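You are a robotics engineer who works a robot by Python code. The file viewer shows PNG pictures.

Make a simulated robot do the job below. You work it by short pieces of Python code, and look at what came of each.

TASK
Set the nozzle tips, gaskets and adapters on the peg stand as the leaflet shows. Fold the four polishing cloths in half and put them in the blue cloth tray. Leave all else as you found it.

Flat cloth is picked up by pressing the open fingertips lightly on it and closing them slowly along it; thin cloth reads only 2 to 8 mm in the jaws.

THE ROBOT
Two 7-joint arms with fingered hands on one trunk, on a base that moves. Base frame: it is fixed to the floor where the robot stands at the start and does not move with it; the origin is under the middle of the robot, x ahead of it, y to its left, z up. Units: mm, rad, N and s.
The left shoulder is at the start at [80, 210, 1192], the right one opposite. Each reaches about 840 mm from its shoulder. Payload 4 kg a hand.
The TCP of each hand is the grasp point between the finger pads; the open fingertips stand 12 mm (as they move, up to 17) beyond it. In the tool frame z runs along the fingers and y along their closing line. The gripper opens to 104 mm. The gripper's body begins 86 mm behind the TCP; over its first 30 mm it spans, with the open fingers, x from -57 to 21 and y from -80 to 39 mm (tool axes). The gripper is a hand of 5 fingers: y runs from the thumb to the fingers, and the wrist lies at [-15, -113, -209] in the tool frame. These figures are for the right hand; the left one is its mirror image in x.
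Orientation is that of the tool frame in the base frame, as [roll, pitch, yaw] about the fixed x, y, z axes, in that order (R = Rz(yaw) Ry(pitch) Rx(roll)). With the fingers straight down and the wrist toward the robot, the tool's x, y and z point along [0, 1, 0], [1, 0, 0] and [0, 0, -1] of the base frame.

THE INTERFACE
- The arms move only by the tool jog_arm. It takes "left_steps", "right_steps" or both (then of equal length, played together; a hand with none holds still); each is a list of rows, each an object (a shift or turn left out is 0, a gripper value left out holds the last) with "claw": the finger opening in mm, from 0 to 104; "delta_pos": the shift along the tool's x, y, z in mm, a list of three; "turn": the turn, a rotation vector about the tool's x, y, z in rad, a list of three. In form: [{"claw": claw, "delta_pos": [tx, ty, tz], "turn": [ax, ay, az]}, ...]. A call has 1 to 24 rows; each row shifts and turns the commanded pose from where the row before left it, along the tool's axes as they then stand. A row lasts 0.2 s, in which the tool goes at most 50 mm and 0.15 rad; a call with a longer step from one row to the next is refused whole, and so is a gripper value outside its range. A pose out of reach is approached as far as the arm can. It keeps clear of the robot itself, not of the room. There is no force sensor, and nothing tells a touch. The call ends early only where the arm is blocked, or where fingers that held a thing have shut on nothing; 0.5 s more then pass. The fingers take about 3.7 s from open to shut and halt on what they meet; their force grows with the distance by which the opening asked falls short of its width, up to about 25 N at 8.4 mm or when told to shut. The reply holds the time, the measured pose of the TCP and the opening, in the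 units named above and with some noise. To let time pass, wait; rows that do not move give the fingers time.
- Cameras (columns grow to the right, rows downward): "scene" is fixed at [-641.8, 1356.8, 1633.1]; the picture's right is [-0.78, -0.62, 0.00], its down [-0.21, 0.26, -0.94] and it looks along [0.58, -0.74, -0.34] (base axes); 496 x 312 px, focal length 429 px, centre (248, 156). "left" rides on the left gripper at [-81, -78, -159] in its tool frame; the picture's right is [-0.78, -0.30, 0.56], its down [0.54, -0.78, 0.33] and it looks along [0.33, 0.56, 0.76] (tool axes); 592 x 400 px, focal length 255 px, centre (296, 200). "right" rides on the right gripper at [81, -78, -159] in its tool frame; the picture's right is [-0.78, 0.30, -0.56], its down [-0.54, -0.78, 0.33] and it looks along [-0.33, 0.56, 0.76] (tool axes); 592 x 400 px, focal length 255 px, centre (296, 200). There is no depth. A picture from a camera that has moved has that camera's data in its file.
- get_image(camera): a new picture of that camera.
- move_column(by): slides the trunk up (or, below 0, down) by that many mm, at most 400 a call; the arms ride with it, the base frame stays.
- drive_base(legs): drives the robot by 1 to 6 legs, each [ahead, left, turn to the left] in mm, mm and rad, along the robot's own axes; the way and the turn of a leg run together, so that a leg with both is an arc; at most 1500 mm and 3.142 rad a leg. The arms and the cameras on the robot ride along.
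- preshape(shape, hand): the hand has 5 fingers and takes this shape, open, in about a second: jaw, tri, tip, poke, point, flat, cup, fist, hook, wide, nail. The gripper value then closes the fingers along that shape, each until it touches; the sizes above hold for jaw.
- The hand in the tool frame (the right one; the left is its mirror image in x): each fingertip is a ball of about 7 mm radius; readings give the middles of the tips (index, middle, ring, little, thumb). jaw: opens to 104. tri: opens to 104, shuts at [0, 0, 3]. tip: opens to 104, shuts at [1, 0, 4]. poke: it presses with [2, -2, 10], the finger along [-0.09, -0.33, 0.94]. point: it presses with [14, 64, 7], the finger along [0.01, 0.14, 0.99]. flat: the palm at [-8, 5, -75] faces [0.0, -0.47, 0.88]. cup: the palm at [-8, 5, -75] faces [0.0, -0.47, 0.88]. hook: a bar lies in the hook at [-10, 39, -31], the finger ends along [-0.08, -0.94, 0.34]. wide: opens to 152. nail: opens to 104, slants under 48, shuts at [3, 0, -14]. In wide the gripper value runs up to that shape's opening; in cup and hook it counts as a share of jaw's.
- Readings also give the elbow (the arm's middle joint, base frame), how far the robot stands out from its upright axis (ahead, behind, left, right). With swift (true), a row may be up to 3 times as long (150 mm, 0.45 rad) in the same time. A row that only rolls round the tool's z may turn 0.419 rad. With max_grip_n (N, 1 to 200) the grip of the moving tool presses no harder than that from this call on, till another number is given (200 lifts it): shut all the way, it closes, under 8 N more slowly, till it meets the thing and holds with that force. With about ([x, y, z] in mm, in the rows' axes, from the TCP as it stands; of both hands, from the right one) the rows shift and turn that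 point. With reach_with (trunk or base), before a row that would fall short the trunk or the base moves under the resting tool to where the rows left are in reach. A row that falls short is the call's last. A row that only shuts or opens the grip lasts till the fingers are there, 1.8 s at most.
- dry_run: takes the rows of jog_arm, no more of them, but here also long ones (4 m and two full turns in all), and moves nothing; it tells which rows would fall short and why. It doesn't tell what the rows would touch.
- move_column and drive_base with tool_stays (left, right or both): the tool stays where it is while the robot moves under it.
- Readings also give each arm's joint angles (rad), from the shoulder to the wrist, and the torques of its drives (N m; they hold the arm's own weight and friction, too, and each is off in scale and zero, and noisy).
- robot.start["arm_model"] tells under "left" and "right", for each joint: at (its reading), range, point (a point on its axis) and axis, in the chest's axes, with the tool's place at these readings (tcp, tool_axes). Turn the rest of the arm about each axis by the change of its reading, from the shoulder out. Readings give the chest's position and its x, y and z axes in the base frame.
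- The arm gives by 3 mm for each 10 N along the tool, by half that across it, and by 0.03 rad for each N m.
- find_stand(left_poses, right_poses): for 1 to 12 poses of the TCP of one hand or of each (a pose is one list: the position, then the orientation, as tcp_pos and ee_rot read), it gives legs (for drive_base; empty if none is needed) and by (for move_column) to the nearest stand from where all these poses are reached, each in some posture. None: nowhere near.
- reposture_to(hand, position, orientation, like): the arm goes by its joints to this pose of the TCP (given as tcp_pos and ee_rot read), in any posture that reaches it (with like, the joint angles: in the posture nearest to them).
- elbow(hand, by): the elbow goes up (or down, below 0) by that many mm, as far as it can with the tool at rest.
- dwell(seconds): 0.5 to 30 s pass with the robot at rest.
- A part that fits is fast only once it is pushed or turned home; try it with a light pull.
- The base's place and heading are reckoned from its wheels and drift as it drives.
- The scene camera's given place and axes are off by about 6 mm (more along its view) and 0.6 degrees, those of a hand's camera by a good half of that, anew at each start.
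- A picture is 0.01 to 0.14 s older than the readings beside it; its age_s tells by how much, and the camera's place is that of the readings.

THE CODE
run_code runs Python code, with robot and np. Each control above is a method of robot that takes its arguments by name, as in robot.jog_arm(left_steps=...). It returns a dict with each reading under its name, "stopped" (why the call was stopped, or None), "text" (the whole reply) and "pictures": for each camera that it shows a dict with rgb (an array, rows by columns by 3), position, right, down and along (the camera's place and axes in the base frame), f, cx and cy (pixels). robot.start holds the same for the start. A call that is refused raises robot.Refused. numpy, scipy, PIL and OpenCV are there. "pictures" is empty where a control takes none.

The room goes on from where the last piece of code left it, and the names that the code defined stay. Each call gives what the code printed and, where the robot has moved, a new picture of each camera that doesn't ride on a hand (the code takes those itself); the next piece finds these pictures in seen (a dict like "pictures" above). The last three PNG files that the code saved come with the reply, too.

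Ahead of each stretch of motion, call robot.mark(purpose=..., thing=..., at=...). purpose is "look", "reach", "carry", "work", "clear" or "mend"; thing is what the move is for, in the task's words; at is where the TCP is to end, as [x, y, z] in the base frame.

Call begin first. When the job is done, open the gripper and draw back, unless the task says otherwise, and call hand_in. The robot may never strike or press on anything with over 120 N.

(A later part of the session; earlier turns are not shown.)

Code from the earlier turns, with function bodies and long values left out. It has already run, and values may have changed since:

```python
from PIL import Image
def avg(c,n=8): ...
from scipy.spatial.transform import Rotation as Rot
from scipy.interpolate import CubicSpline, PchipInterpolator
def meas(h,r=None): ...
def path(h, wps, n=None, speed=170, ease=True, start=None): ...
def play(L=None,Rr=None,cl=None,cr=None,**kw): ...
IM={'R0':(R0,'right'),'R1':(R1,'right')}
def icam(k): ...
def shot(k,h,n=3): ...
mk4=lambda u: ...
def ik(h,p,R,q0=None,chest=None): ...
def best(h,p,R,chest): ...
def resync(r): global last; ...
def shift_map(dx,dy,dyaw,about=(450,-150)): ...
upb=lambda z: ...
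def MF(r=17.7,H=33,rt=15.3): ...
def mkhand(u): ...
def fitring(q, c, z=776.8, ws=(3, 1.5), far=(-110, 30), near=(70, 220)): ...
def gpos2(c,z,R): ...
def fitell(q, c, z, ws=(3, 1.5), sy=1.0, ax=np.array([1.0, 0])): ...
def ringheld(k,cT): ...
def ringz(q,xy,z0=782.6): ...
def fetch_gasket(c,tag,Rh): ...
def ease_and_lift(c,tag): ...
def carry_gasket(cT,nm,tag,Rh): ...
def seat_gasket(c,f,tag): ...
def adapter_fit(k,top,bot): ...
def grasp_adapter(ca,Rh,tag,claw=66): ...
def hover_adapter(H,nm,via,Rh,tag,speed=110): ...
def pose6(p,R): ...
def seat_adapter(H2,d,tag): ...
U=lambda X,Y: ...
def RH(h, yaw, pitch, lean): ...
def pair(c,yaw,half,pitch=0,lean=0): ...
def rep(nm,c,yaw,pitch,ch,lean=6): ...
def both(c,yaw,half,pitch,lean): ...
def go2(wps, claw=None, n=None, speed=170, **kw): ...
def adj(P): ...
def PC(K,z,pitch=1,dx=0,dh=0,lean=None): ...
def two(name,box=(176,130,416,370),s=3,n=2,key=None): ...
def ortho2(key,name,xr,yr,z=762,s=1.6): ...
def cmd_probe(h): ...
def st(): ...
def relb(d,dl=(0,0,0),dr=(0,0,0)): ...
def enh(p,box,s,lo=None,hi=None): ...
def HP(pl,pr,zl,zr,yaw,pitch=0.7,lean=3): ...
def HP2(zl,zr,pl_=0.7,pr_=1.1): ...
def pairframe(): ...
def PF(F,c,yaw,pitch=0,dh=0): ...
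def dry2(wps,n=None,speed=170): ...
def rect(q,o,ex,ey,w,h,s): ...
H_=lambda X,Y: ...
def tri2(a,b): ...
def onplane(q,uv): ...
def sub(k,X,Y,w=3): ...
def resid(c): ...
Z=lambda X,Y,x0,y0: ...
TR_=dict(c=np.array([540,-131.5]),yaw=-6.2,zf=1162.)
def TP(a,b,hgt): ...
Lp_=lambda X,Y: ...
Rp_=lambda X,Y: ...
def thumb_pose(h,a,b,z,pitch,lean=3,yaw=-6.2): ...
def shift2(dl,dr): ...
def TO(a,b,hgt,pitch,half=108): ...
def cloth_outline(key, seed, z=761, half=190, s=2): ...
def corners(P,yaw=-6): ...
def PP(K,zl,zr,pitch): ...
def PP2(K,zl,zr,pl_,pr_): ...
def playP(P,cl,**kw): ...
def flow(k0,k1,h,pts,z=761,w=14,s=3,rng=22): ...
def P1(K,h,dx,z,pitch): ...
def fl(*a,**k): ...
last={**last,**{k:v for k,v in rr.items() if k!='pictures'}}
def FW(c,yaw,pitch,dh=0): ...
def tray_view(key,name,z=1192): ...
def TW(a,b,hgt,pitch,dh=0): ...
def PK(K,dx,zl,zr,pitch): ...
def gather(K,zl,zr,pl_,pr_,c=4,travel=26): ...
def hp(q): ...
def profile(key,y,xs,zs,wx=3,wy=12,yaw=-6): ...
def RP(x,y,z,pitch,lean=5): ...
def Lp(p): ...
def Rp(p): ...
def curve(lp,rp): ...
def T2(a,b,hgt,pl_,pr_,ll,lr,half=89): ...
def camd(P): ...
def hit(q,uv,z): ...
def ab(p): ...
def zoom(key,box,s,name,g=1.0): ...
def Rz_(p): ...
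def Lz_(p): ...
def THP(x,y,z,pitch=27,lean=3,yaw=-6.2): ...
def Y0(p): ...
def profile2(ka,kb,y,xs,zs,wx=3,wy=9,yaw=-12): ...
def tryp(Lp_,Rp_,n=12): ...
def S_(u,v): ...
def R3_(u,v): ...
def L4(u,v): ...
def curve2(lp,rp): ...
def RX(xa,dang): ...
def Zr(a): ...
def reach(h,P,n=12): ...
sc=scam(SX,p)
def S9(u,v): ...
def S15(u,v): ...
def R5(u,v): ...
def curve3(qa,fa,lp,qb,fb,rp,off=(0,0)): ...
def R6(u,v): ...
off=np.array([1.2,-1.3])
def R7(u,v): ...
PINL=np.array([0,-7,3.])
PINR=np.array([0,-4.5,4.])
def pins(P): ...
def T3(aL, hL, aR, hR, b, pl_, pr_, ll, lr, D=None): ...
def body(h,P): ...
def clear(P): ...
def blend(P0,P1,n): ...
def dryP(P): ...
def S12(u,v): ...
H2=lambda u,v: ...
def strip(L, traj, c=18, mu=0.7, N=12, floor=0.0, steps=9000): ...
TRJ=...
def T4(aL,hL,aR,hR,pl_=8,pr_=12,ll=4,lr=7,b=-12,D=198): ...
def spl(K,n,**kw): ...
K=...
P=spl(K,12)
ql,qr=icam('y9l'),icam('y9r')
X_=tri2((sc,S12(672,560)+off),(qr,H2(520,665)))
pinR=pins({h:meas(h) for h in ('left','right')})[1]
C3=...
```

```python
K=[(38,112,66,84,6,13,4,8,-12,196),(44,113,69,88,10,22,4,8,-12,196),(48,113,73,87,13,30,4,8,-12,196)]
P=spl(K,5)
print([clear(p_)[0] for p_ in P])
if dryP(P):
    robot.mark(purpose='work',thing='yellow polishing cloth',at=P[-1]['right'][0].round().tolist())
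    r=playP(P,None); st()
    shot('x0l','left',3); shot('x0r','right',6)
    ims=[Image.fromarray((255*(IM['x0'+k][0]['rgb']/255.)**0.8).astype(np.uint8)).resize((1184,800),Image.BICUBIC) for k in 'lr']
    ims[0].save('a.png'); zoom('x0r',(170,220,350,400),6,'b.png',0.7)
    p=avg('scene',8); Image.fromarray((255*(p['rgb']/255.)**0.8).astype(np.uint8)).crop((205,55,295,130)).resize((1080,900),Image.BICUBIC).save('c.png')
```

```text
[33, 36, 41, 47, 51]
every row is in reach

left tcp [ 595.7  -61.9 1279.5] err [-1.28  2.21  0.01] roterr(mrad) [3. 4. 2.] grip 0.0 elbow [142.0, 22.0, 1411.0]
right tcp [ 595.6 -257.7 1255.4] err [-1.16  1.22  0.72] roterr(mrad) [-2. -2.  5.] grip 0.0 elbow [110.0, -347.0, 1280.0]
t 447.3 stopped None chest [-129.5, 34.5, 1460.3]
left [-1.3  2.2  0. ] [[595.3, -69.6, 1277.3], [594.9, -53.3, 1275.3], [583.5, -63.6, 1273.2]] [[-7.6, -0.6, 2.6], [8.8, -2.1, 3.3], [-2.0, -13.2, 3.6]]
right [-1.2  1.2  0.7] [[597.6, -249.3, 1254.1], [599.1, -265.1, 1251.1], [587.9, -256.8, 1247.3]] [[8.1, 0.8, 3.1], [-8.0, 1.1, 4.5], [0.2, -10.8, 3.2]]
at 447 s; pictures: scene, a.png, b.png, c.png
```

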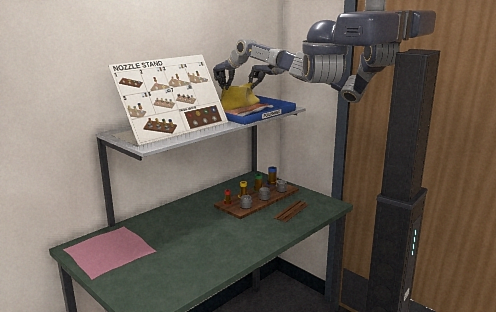

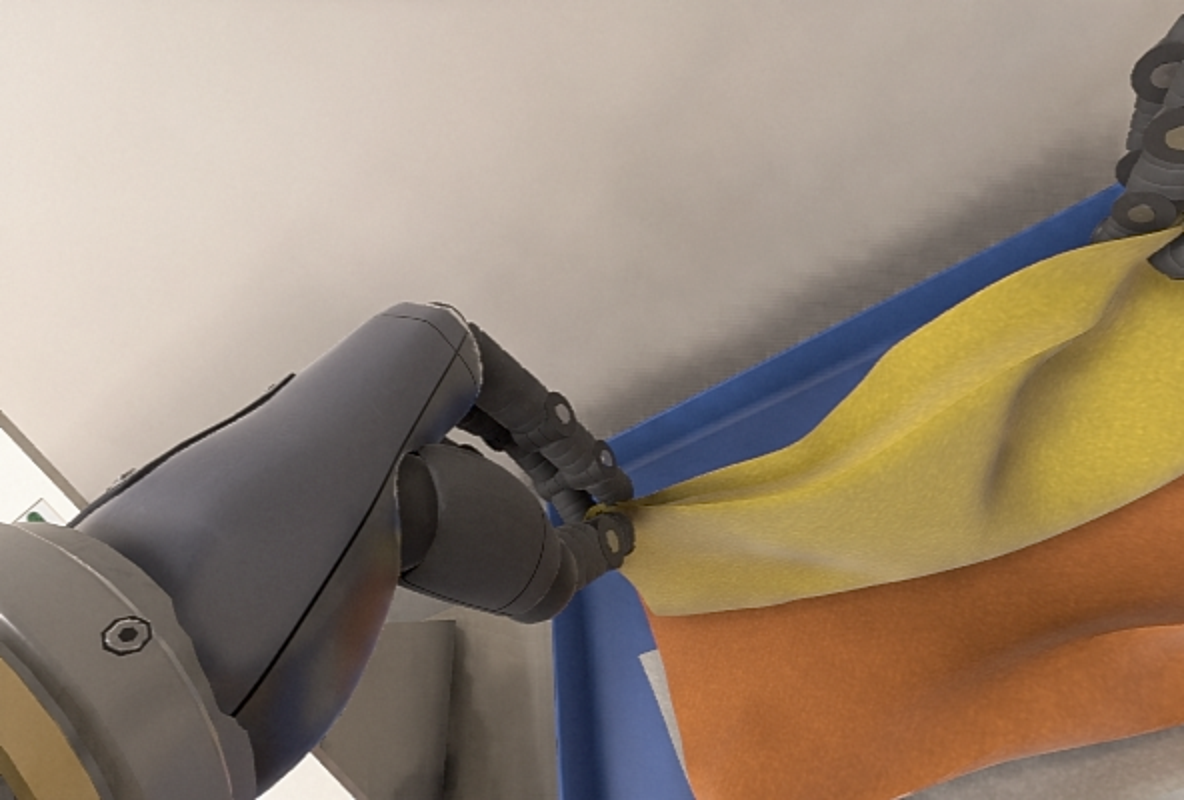

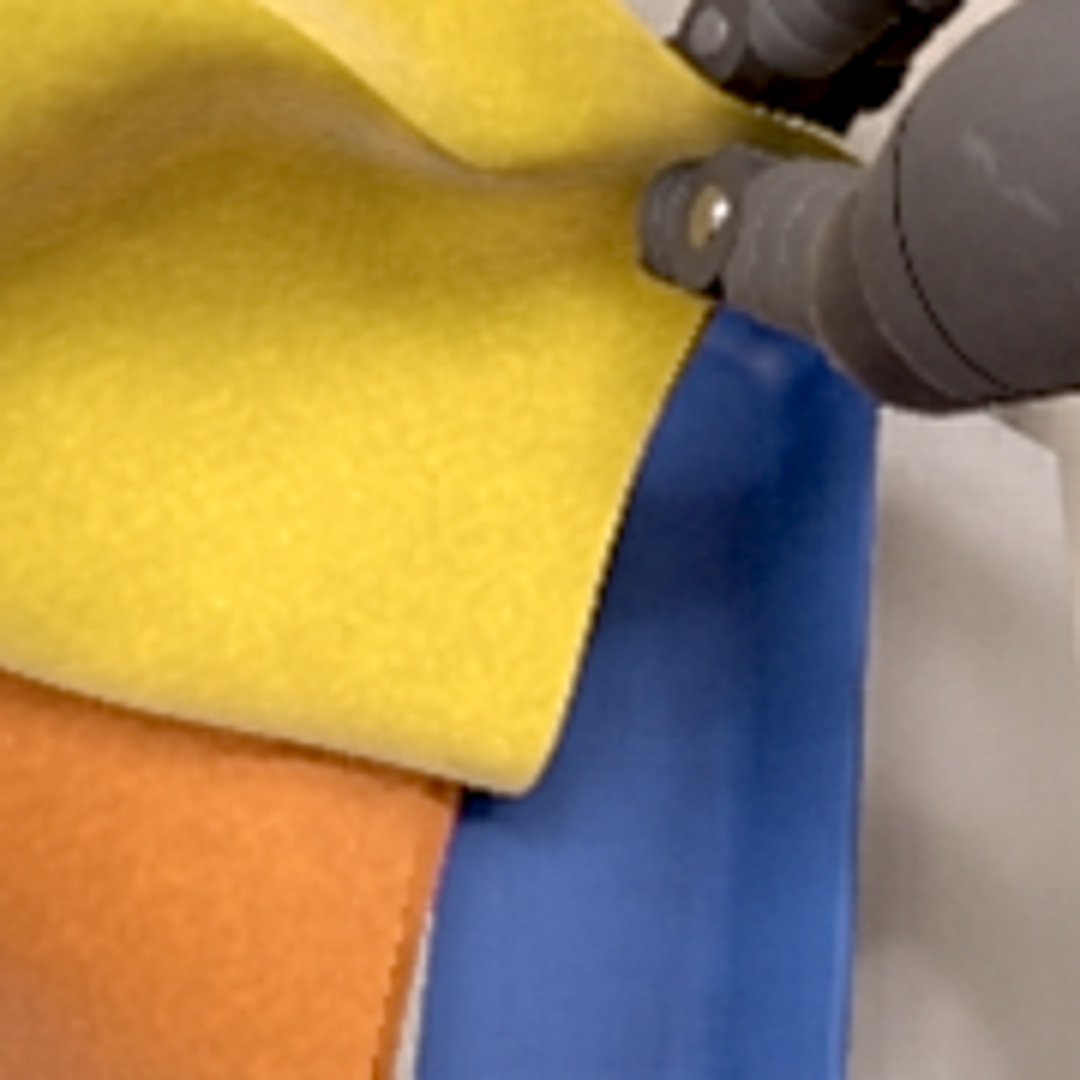

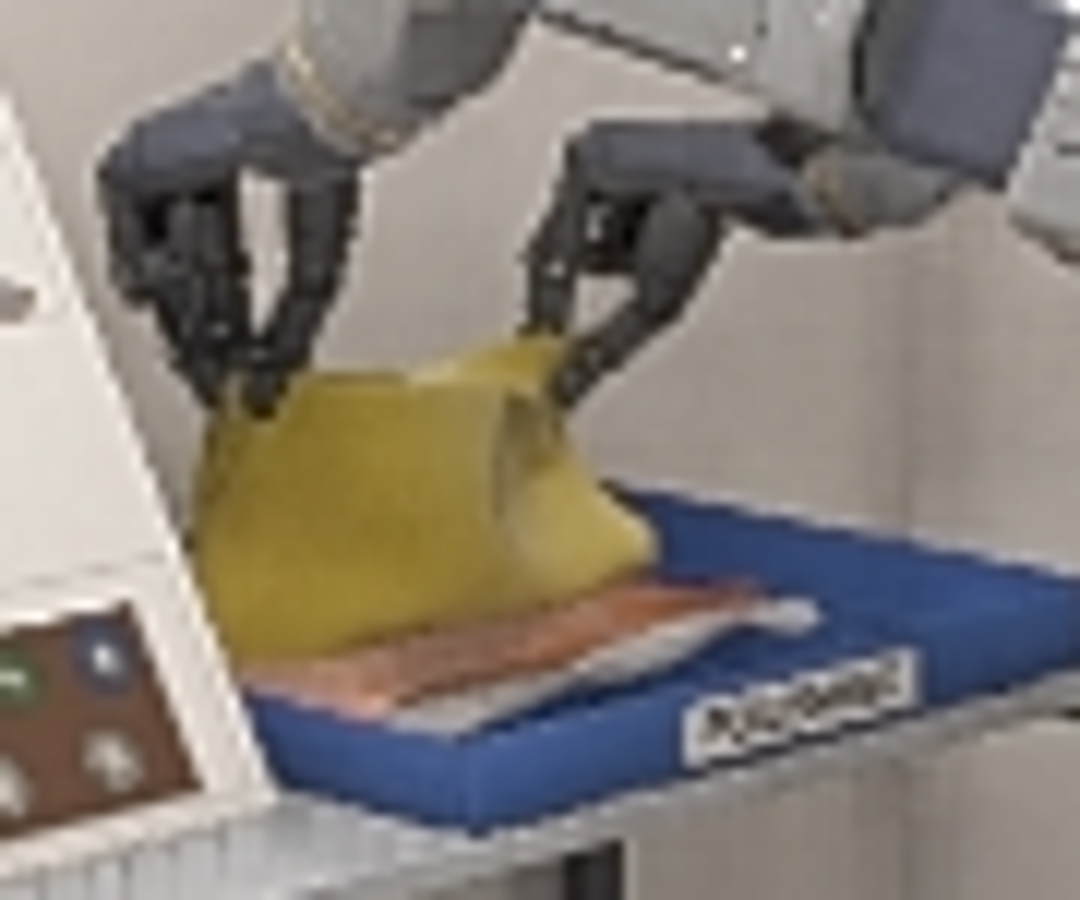

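```python
K=[(48,113,73,87,13,30,4,8,-12,196),(34,108,68,76,13,29,4,8,-12,196),(8,94,48,67,13,25,4,7,-12,196),(-26,62,20,49,12,20,5,6,-12,196),(-48,30,-2,31,10,16,6,5,-12,196)]
P=spl(K,11)
print([clear(p_)[0] for p_ in P])
if dryP(P):
    robot.mark(purpose='work',thing='yellow polishing cloth',at=P[-1]['right'][0].round().tolist())
    r=playP(P,None); st()
    shot('x1l','left',4); shot('x1r','right',4)
    ims=[Image.fromarray((255*(IM['x1'+k][0]['rgb']/255.)**0.8).astype(np.uint8)).resize((1184,800),Image.BICUBIC) for k in 'lr']
    ims[0].save('a.png'); ims[1].save('b.png'); ortho2('x1','c.png',(420,700),(-330,40),z=1175,s=2.2)
```

```text
[51, 50, 44, 37, 33, 29, 27, 25, 23, 22, 22]
every row is in reach

left tcp [ 501.4  -52.9 1196.9] err [-0.24  1.46  0.75] roterr(mrad) [ 2. -0.  2.] grip 0.0 elbow [51.0, -12.0, 1345.9]
right tcp [ 522.1 -248.  1198.5] err [-1.56  1.43  0.43] roterr(mrad) [-2.  2.  5.] grip 0.0 elbow [81.0, -357.0, 1265.0]
t 450.8 stopped None chest [-130.3, 34.5, 1460.5]
left [-0.2  1.5  0.7] [[501.2, -60.7, 1195.0], [500.0, -44.5, 1192.4], [489.0, -55.4, 1191.3]] [[-7.6, -0.6, 2.6], [8.8, -2.1, 3.3], [-2.0, -13.2, 3.6]]
right [-1.6  1.4  0.4] [[524.1, -239.1, 1195.8], [524.7, -255.5, 1193.8], [512.6, -247.7, 1192.5]] [[8.6, 1.3, 3.9], [-8.0, 1.1, 4.5], [0.2, -10.8, 3.2]]
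at 451 s; pictures: scene, a.png, b.png, c.png
```

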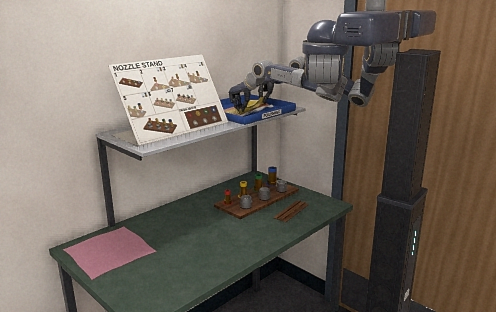

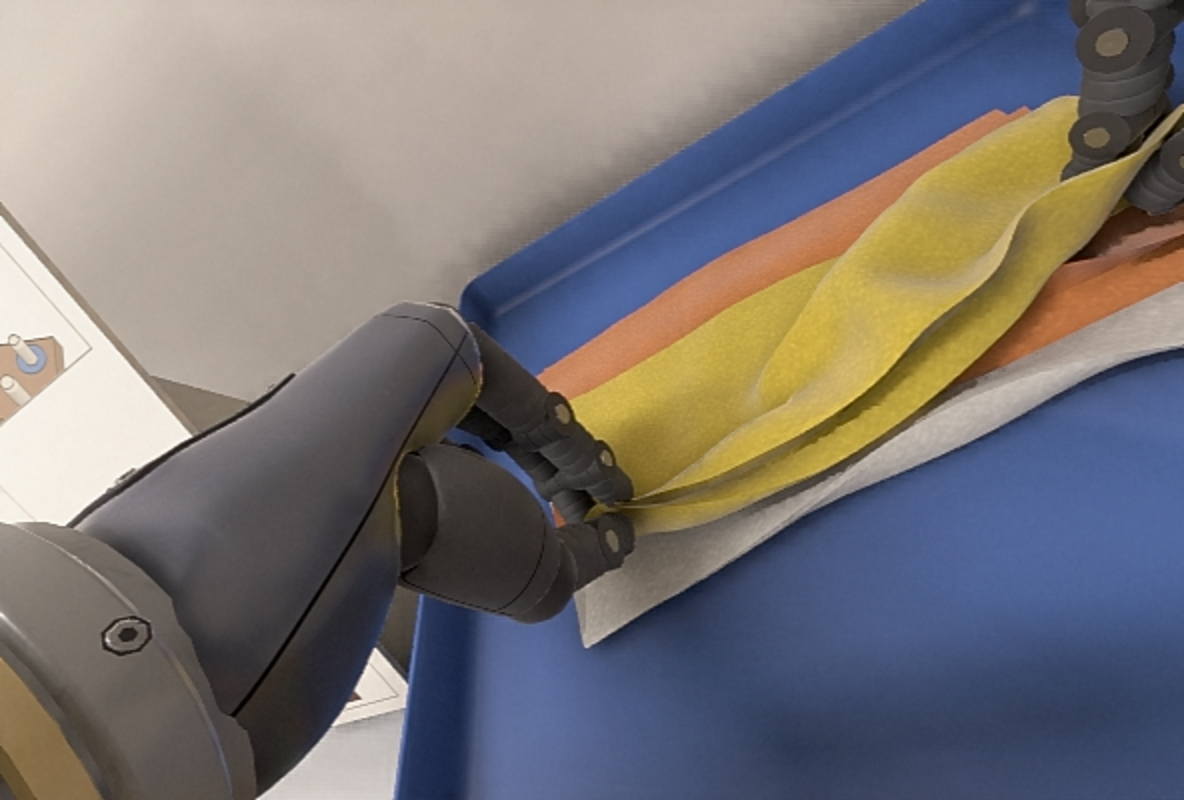

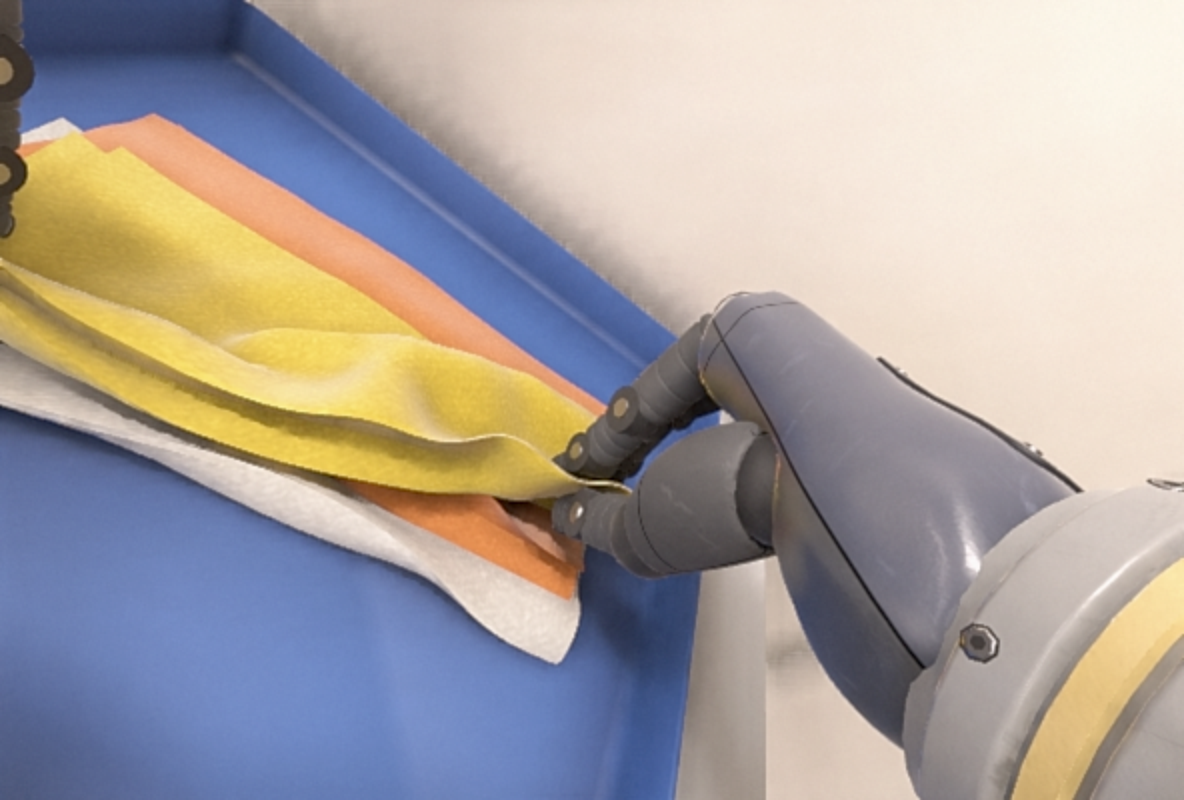

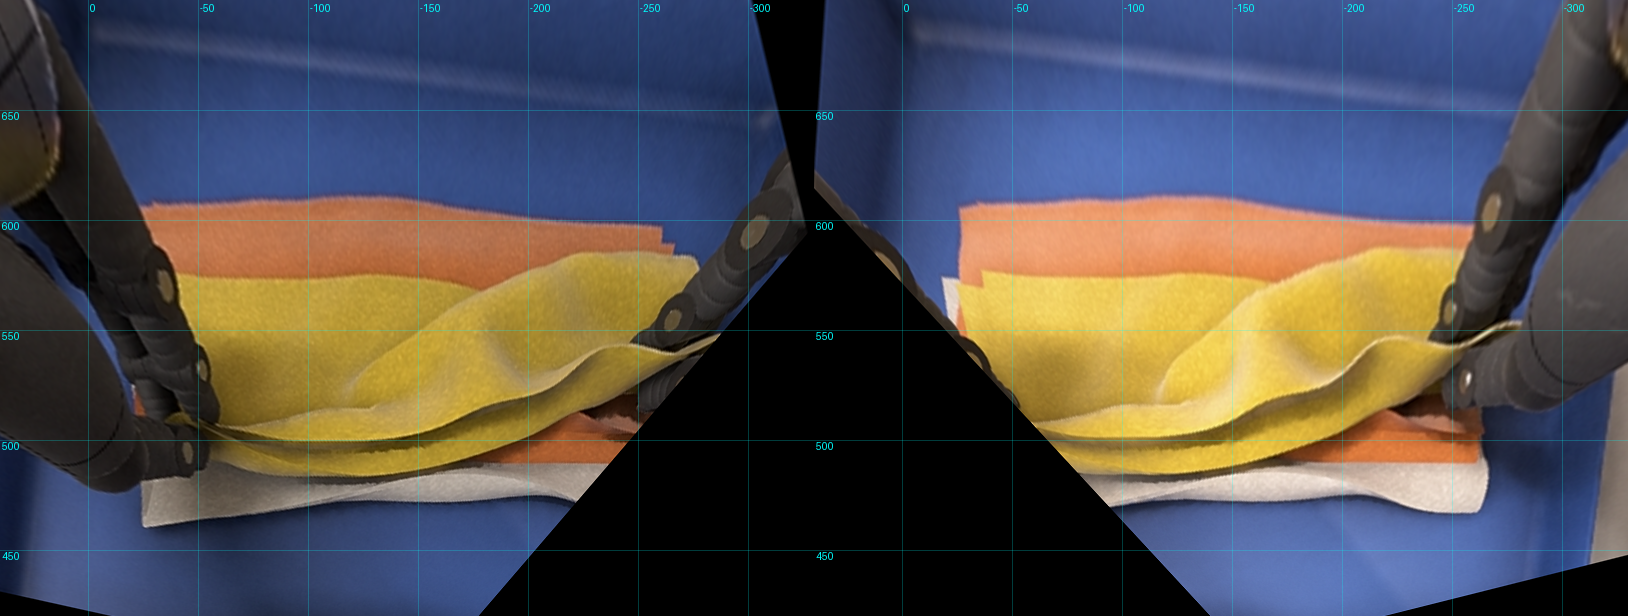

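```python
K=[(-48,30,-2,31,10,16,6,5,-12,196),(-58,30,-17,35,10,16,6,5,-12,197),(-68,27,-32,33,10,16,6,5,-12,198)]
P=spl(K,5)
if dryP(P):
    robot.mark(purpose='work',thing='yellow polishing cloth',at=P[-1]['right'][0].round().tolist())
    r=playP(P,None); st()
    shot('x2l','left',5); shot('x2r','right',5)
    zoom('x2l',(380,10,592,180),6,'a.png'); zoom('x2r',(130,120,350,320),6,'b.png'); ortho2('x2','c.png',(420,700),(-330,40),z=1175,s=2.2)
```

```text
every row is in reach

left tcp [ 481.5  -48.5 1193.5] err [-0.49  1.84  0.35] roterr(mrad) [5. 2. 7.] grip 0.0 elbow [33.0, -16.0, 1341.0]
right tcp [ 492.5 -246.9 1200.8] err [-1.1   1.41  0.73] roterr(mrad) [ 2.  2. -2.] grip 0.0 elbow [59.0, -354.0, 1250.0]
t 452.3 stopped None chest [-130.7, 34.5, 1460.7]
left [-0.5  1.8  0.3] [[481.1, -56.3, 1191.6], [480.2, -40.1, 1189.0], [469.1, -50.7, 1187.9]] [[-7.6, -0.6, 2.6], [8.8, -2.1, 3.3], [-2.0, -13.2, 3.6]]
right [-1.1  1.4  0.7] [[494.8, -238.0, 1198.2], [494.8, -254.5, 1196.1], [483.0, -246.2, 1194.8]] [[8.6, 1.3, 3.9], [-8.0, 1.1, 4.5], [0.2, -10.8, 3.2]]
at 452 s; pictures: scene, a.png, b.png, c.png
```

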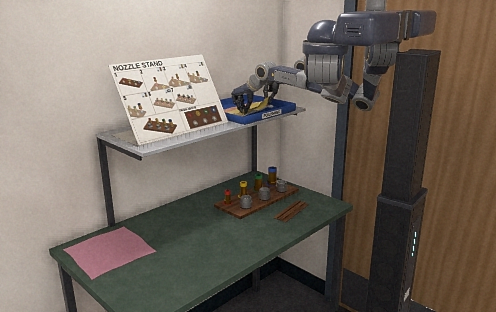

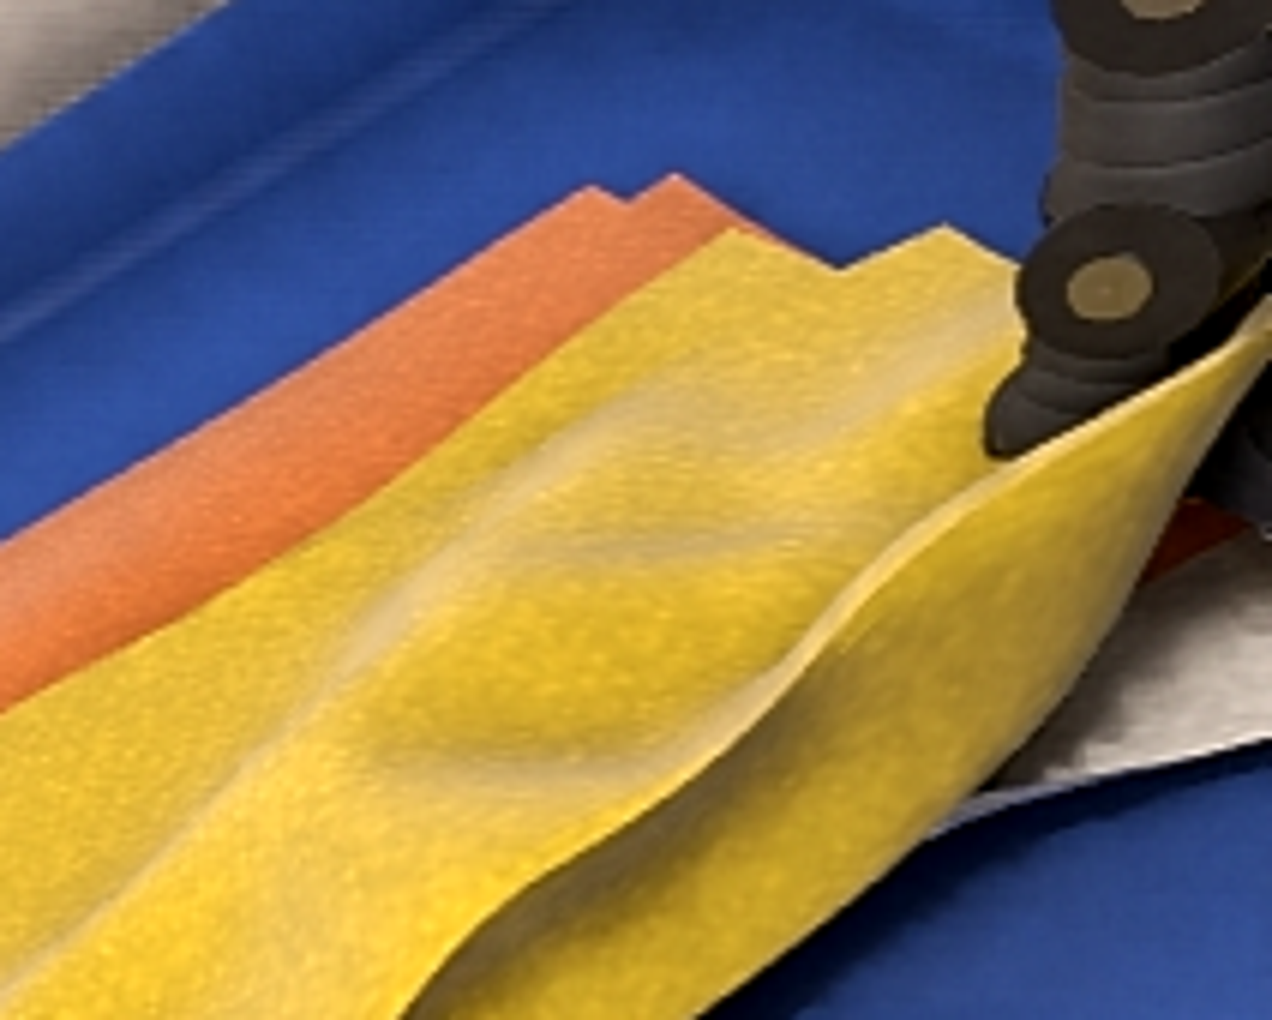

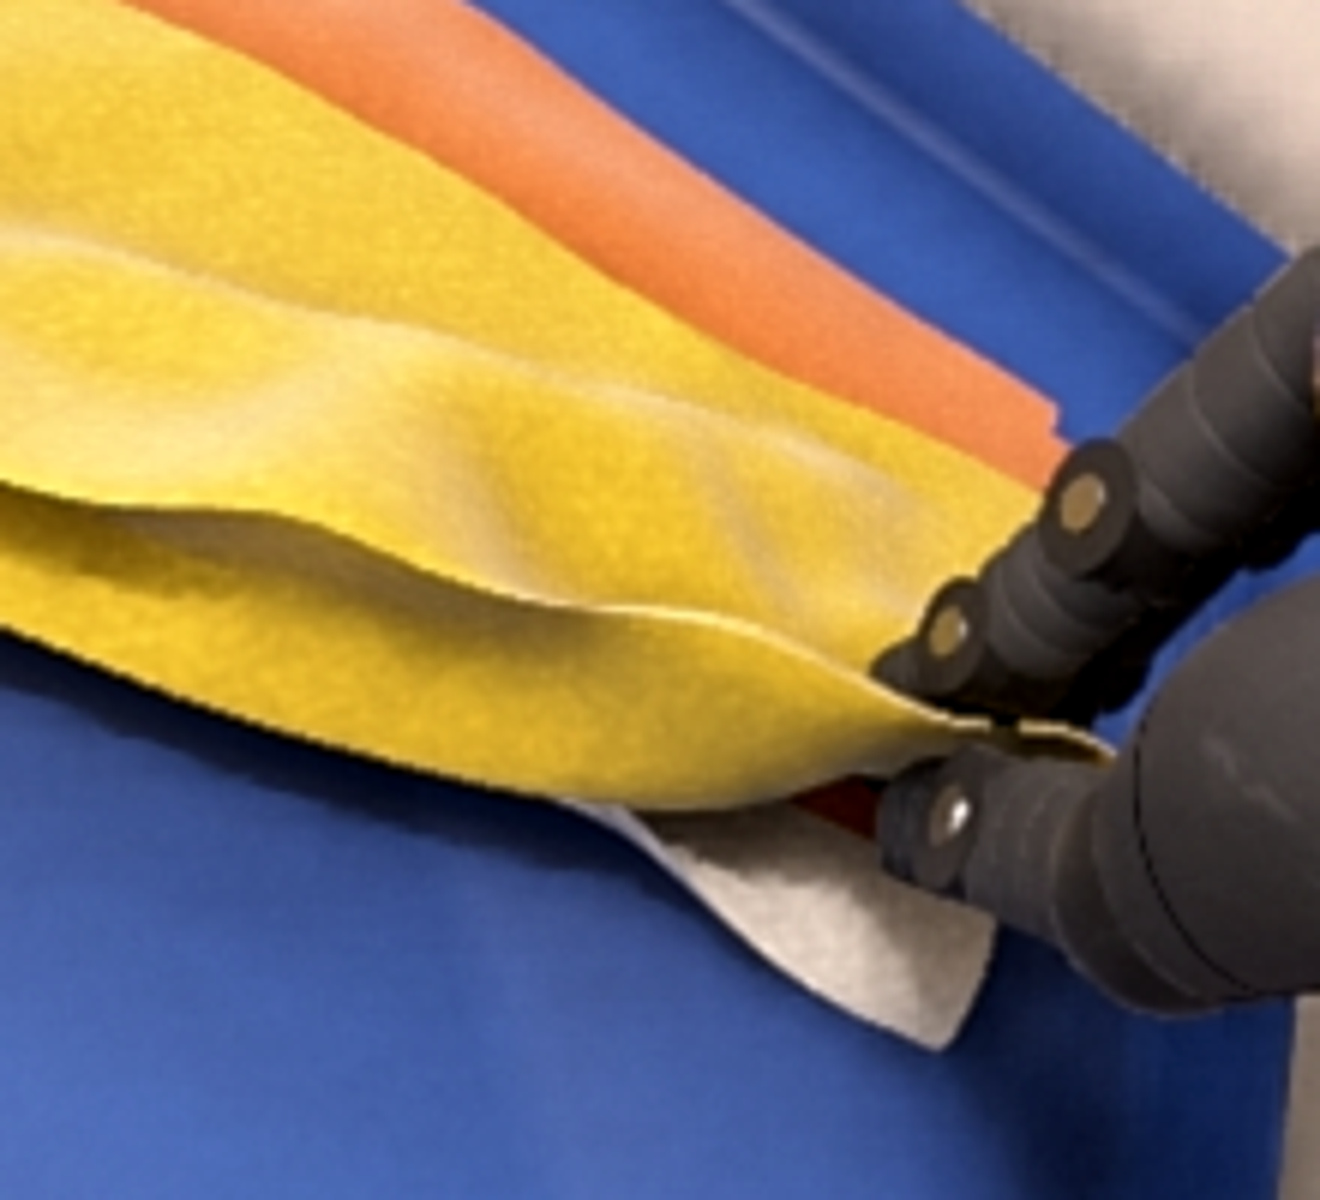

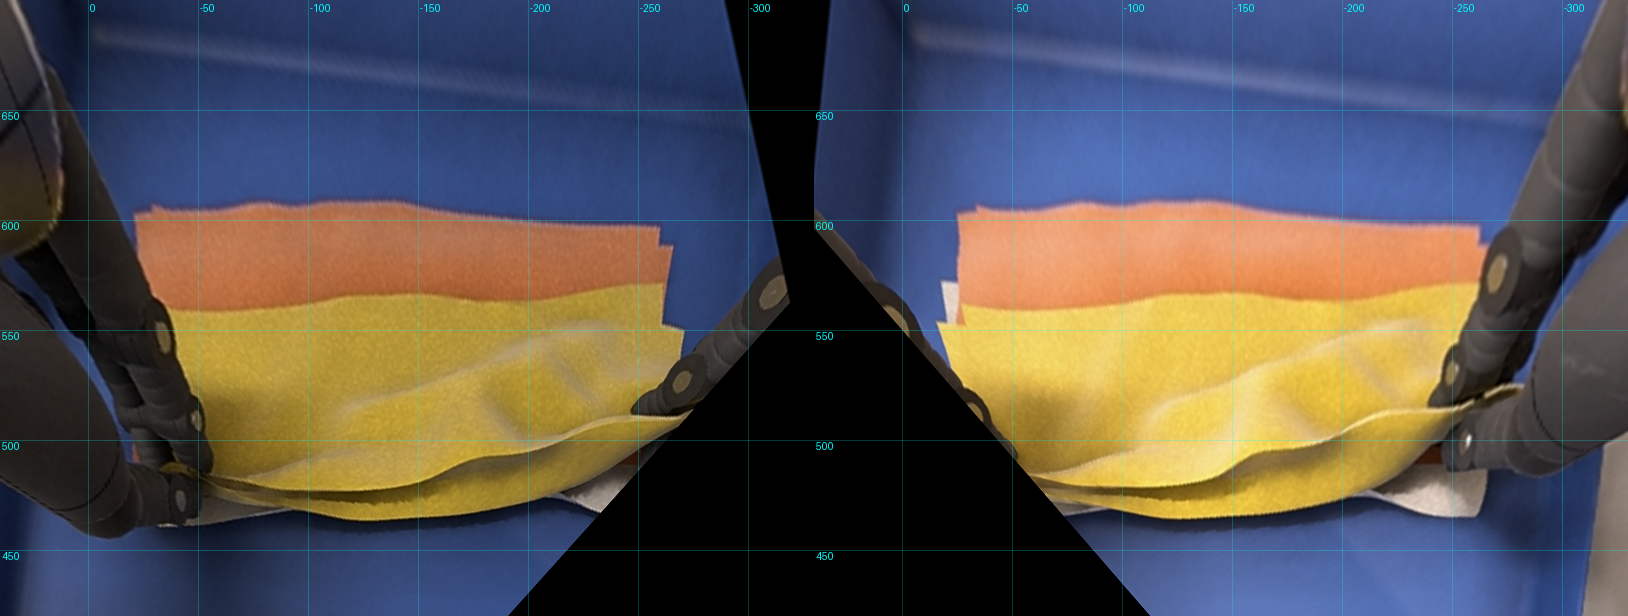

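```python
P=[relb(np.array([0,0,1.0])*(i+1),dl=(1.0*(i+1),0,0),dr=(0.6*(i+1),0,0)) for i in range(5)]
top=T4(-78,118,-60,118,12,14,5,5,-8,212)
L=[p_['left'] for p_ in P]; Rr=[p_['right'] for p_ in P]
L+=path('left',[(L[-1][0]+[0,1,30],L[-1][1]),top['left']],6,start=L[-1]); Rr+=path('right',[(Rr[-1][0]+[0,-1,30],Rr[-1][1]),top['right']],6,start=Rr[-1])
robot.mark(purpose='clear',thing='yellow polishing cloth',at=top['right'][0].round().tolist())
r=play(L,Rr,[34]*11,[34]*11); st()
shot('x3l','left',5); shot('x3r','right',5)
ims=[Image.fromarray((255*(IM['x3'+k][0]['rgb']/255.)**0.9).astype(np.uint8)).resize((1184,800),Image.BICUBIC) for k in 'lr']
ims[0].save('a.png'); ims[1].save('b.png'); ortho2('x3','c.png',(400,680),(-330,40),z=1175,s=2.2)
```

```text
left tcp [ 472.7  -36.4 1284.9] err [-0.53  0.98  0.52] roterr(mrad) [-2. -3.  0.] grip 34.2 elbow [32.0, -31.0, 1378.0]
right tcp [ 464.8 -248.1 1285.9] err [-0.65  1.64  0.94] roterr(mrad) [-2. -1.  1.] grip 35.1 elbow [80.0, -378.1, 1287.0]
t 454.9 stopped None chest [-130.7, 34.5, 1460.5]
left [-0.5  1.   0.5] [[496.0, -46.8, 1287.0], [498.4, -30.4, 1285.5], [449.1, -34.8, 1277.5]] [[-8.6, 23.8, 3.8], [8.0, 24.8, 4.0], [0.3, -24.7, 2.2]]
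right [-0.7  1.6  0.9] [[489.5, -240.4, 1288.6], [488.7, -258.1, 1287.0], [440.2, -246.2, 1276.4]] [[9.0, 24.1, 4.0], [-8.8, 24.0, 4.1], [0.0, -26.2, 3.2]]
at 455 s; pictures: scene, a.png, b.png, c.png
```

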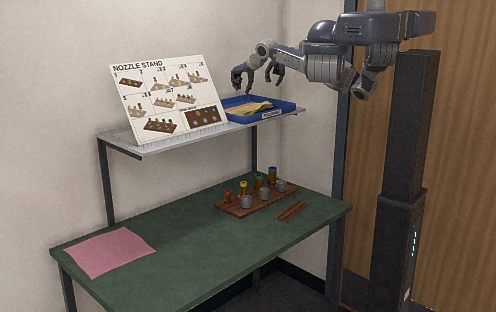

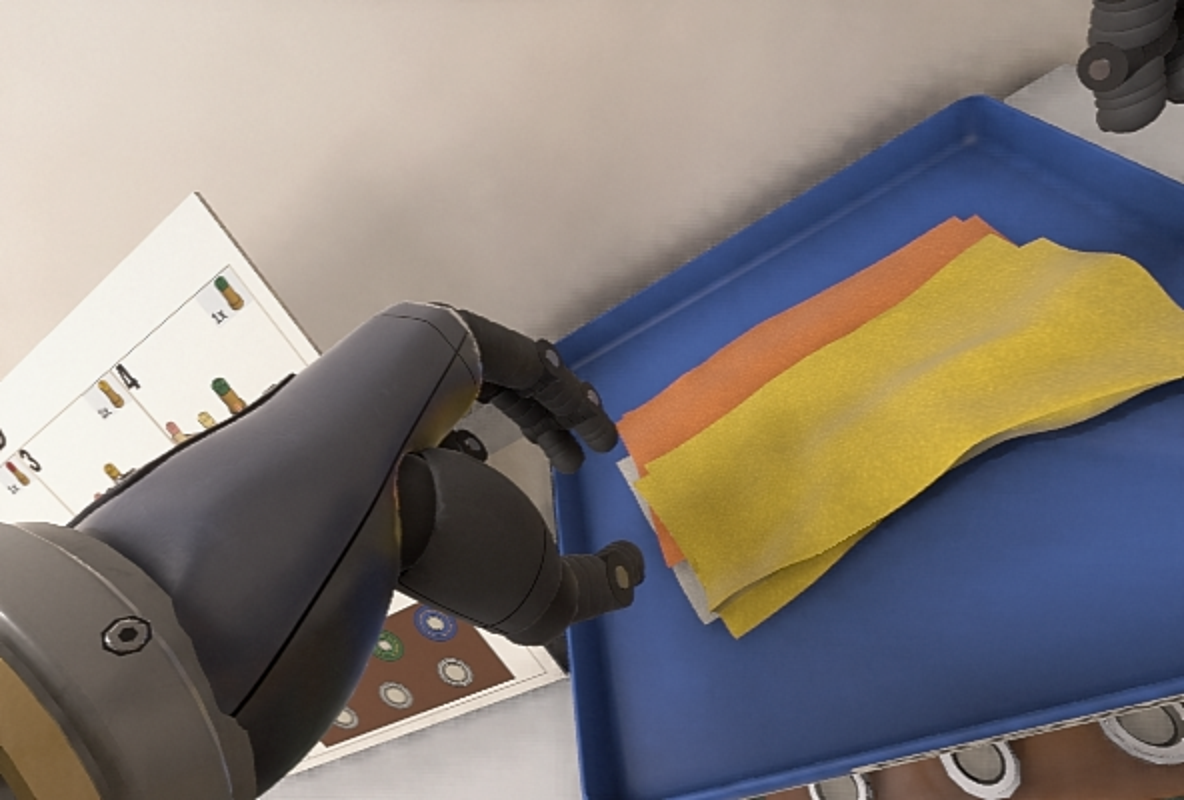

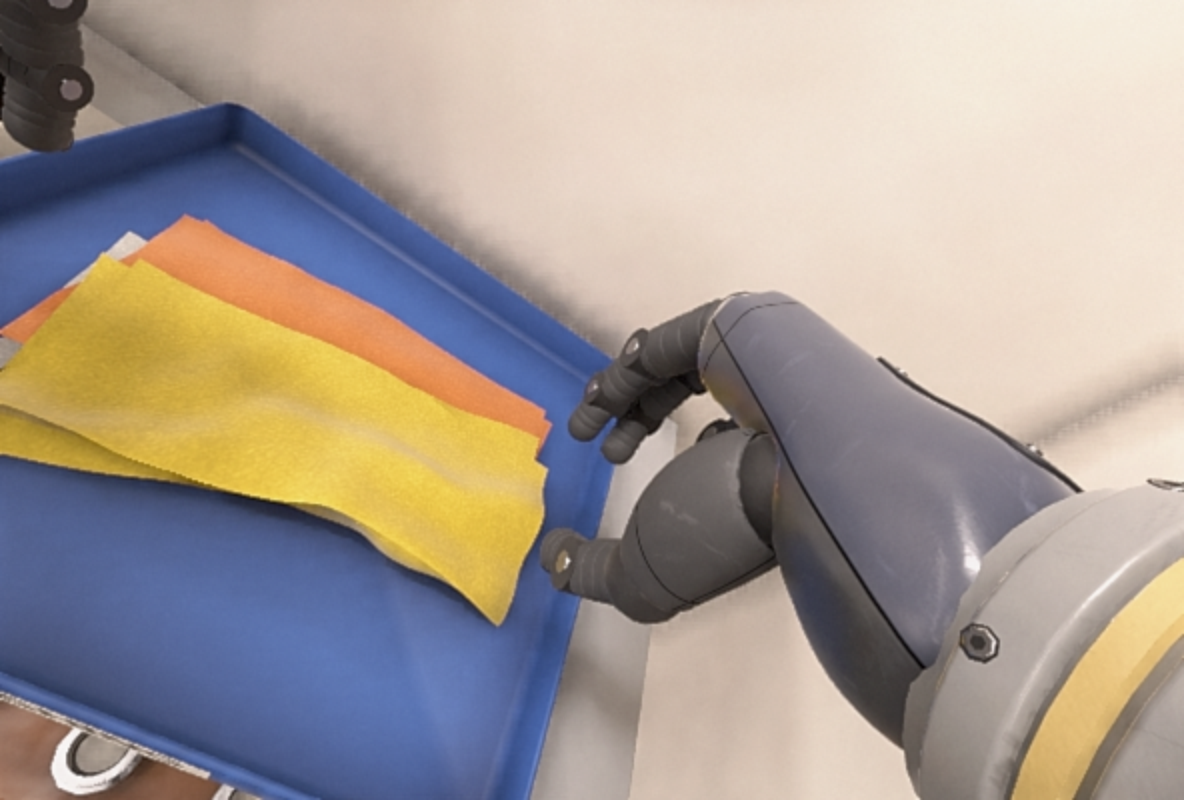

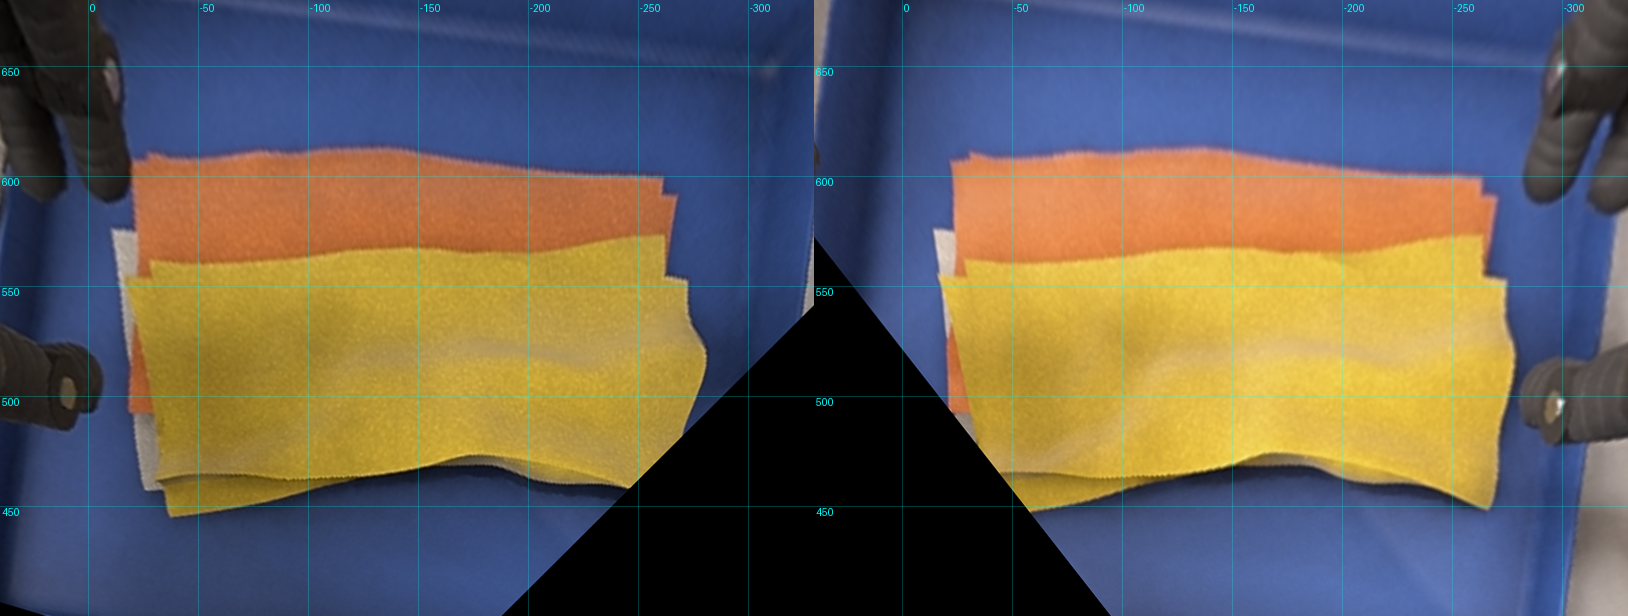

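```python
print([ (k,v) for k,v in last.items() if k not in ('text','pictures') and ('stand' in k or 'ahead' in k or 'trunk' in k or 'joint angles' in k)])
print(r['text'][:1500])
ql,qr=icam('z4l'),icam('z4r')
for nm,a,b in (('NL',(608,419),(304,274)),('FL',(577,241),(479,159)),('FR',(799,122),(670,292))):
    print(nm,tri2((ql,H2(*a)),(qr,H2(*b)))[0].round(1),hit(ql,H2(*a),761).round(1),hit(qr,H2(*b),761).round(1))
print('NR',hit(ql,H2(942,283),761).round(1))
ortho2('z2','a.png',(420,820),(380,800),z=761,s=2.0); ortho2('z4','b.png',(420,820),(380,800),z=761,s=2.0)
def pose6(P): return list(P[0])+list(Rot.from_matrix(P[1]).as_euler('xyz'))
for dx in (0,50):
    LP=[pose6((np.array([634.+dx,684-dx*.14,773]),RH('left',-8,1,3)))]; RPs=[pose6((np.array([603.+dx,475-dx*.14,773]),RH('right',-8,1,3)))]
    print(robot.find_stand(left_poses=LP,right_poses=RPs)['text'])
am=robot.start['arm_model']['left']; print(am['range'],am['point'],am['tcp'])
```

```text
[('left_joint angles', [-1.199, 1.312, 1.229, 1.375, -1.03, -1.002, -0.15]), ('right_joint angles', [0.902, 0.991, -0.951, 1.691, 0.649, -1.302, 0.429]), ('trunk travel left (down, up)', [-835.0, 5.0]), ('stands out', [660.0, 270.0, 290.0, 490.0])]
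time_s: 454.9
left_tcp_pos: [472.7, -36.4, 1284.9]
left_ee_rot: [2.928, 0.087, 1.487]
left_grip_width: 34.2
left_shape: tri
left_fingertips: [[-8.6, 23.8, 3.8], [8.0, 24.8, 4.0], [24.8, -7.2, -55.0], [37.1, -7.9, -61.9], [0.3, -24.7, 2.2]]
left_joint angles: [-1.199, 1.312, 1.229, 1.375, -1.03, -1.002, -0.15]
left_joint torques: [0.97, 12.6, -4.39, 2.03, 0.07, 1.15, 0.02]
left_elbow: [32.0, -31.0, 1378.0]
right_tcp_pos: [464.8, -248.1, 1285.9]
right_ee_rot: [2.895, -0.083, 1.527]
right_grip_width: 35.1
right_shape: tri
right_fingertips: [[9.0, 24.1, 4.0], [-8.8, 24.0, 4.1], [-25.7, -7.0, -54.1], [-37.4, -8.4, -61.2], [0.0, -26.2, 3.2]]
right_joint angles: [0.902, 0.991, -0.951, 1.691, 0.649, -1.302, 0.429]
right_joint torques: [-0.29, 8.16, 5.03, 1.75, -0.42, 0.57, 0.07]
right_elbow: [80.0, -378.1, 1287.0]
left joints allow a turn about the tool's z of: [2.094, -1.571]
right joints allow a turn about the tool's z of: [1.222, -2.967]
trunk travel left (down, up): [-835.0, 5.0]
robot x, y, heading: [-137.3, 36.9, -0.017]
stands out: [660.0, 270.0, 290.0, 490.0]
chest position: [-130.7, 34.5, 1460.5]
chest axes: [[0.9999, -0.0119, -0.0026], [0.0119, 0.9999, 0.0016], [0.0025, -0.0016, 1.0]]
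NL [506.  716.5 768.3] [512.5 718.1 761. ] [511.9 719.7 761. ]
FL [761.2 677.1 761.8] [760.3 677.1 761. ] [764.7 677.6 761. ]
FR [722.3 431.9 762.9] [724. 431. 761.] [726.5 430.8 761. ]
NR [473.1 473.  761. ]
legs: [[300.0, 300.0, 0.0]]
by: -300.0
legs: [[300.0, 300.0, 0.0]]
by: -300.0
[[-1.8675, 1.8675], [-1.15192, 2.16421], [-2.56563, 2.56563], [0.03491, 2.56563], [-2.86234, 2.86234], [-2.00713, 2.00713], [-3.00197, 3.00197]] [[77.6, 209.5, 70.3], [77.7, 209.5, 0.3], [101.3, 273.5, -58.3], [141.7, 417.2, -207.5], [207.5, 431.0, -136.1], [358.4, 490.4, -12.4], [400.7, 490.4, -68.2]] [472.4, 475.3, -221.3]
at 455 s; pictures: scene, a.png, b.png
```

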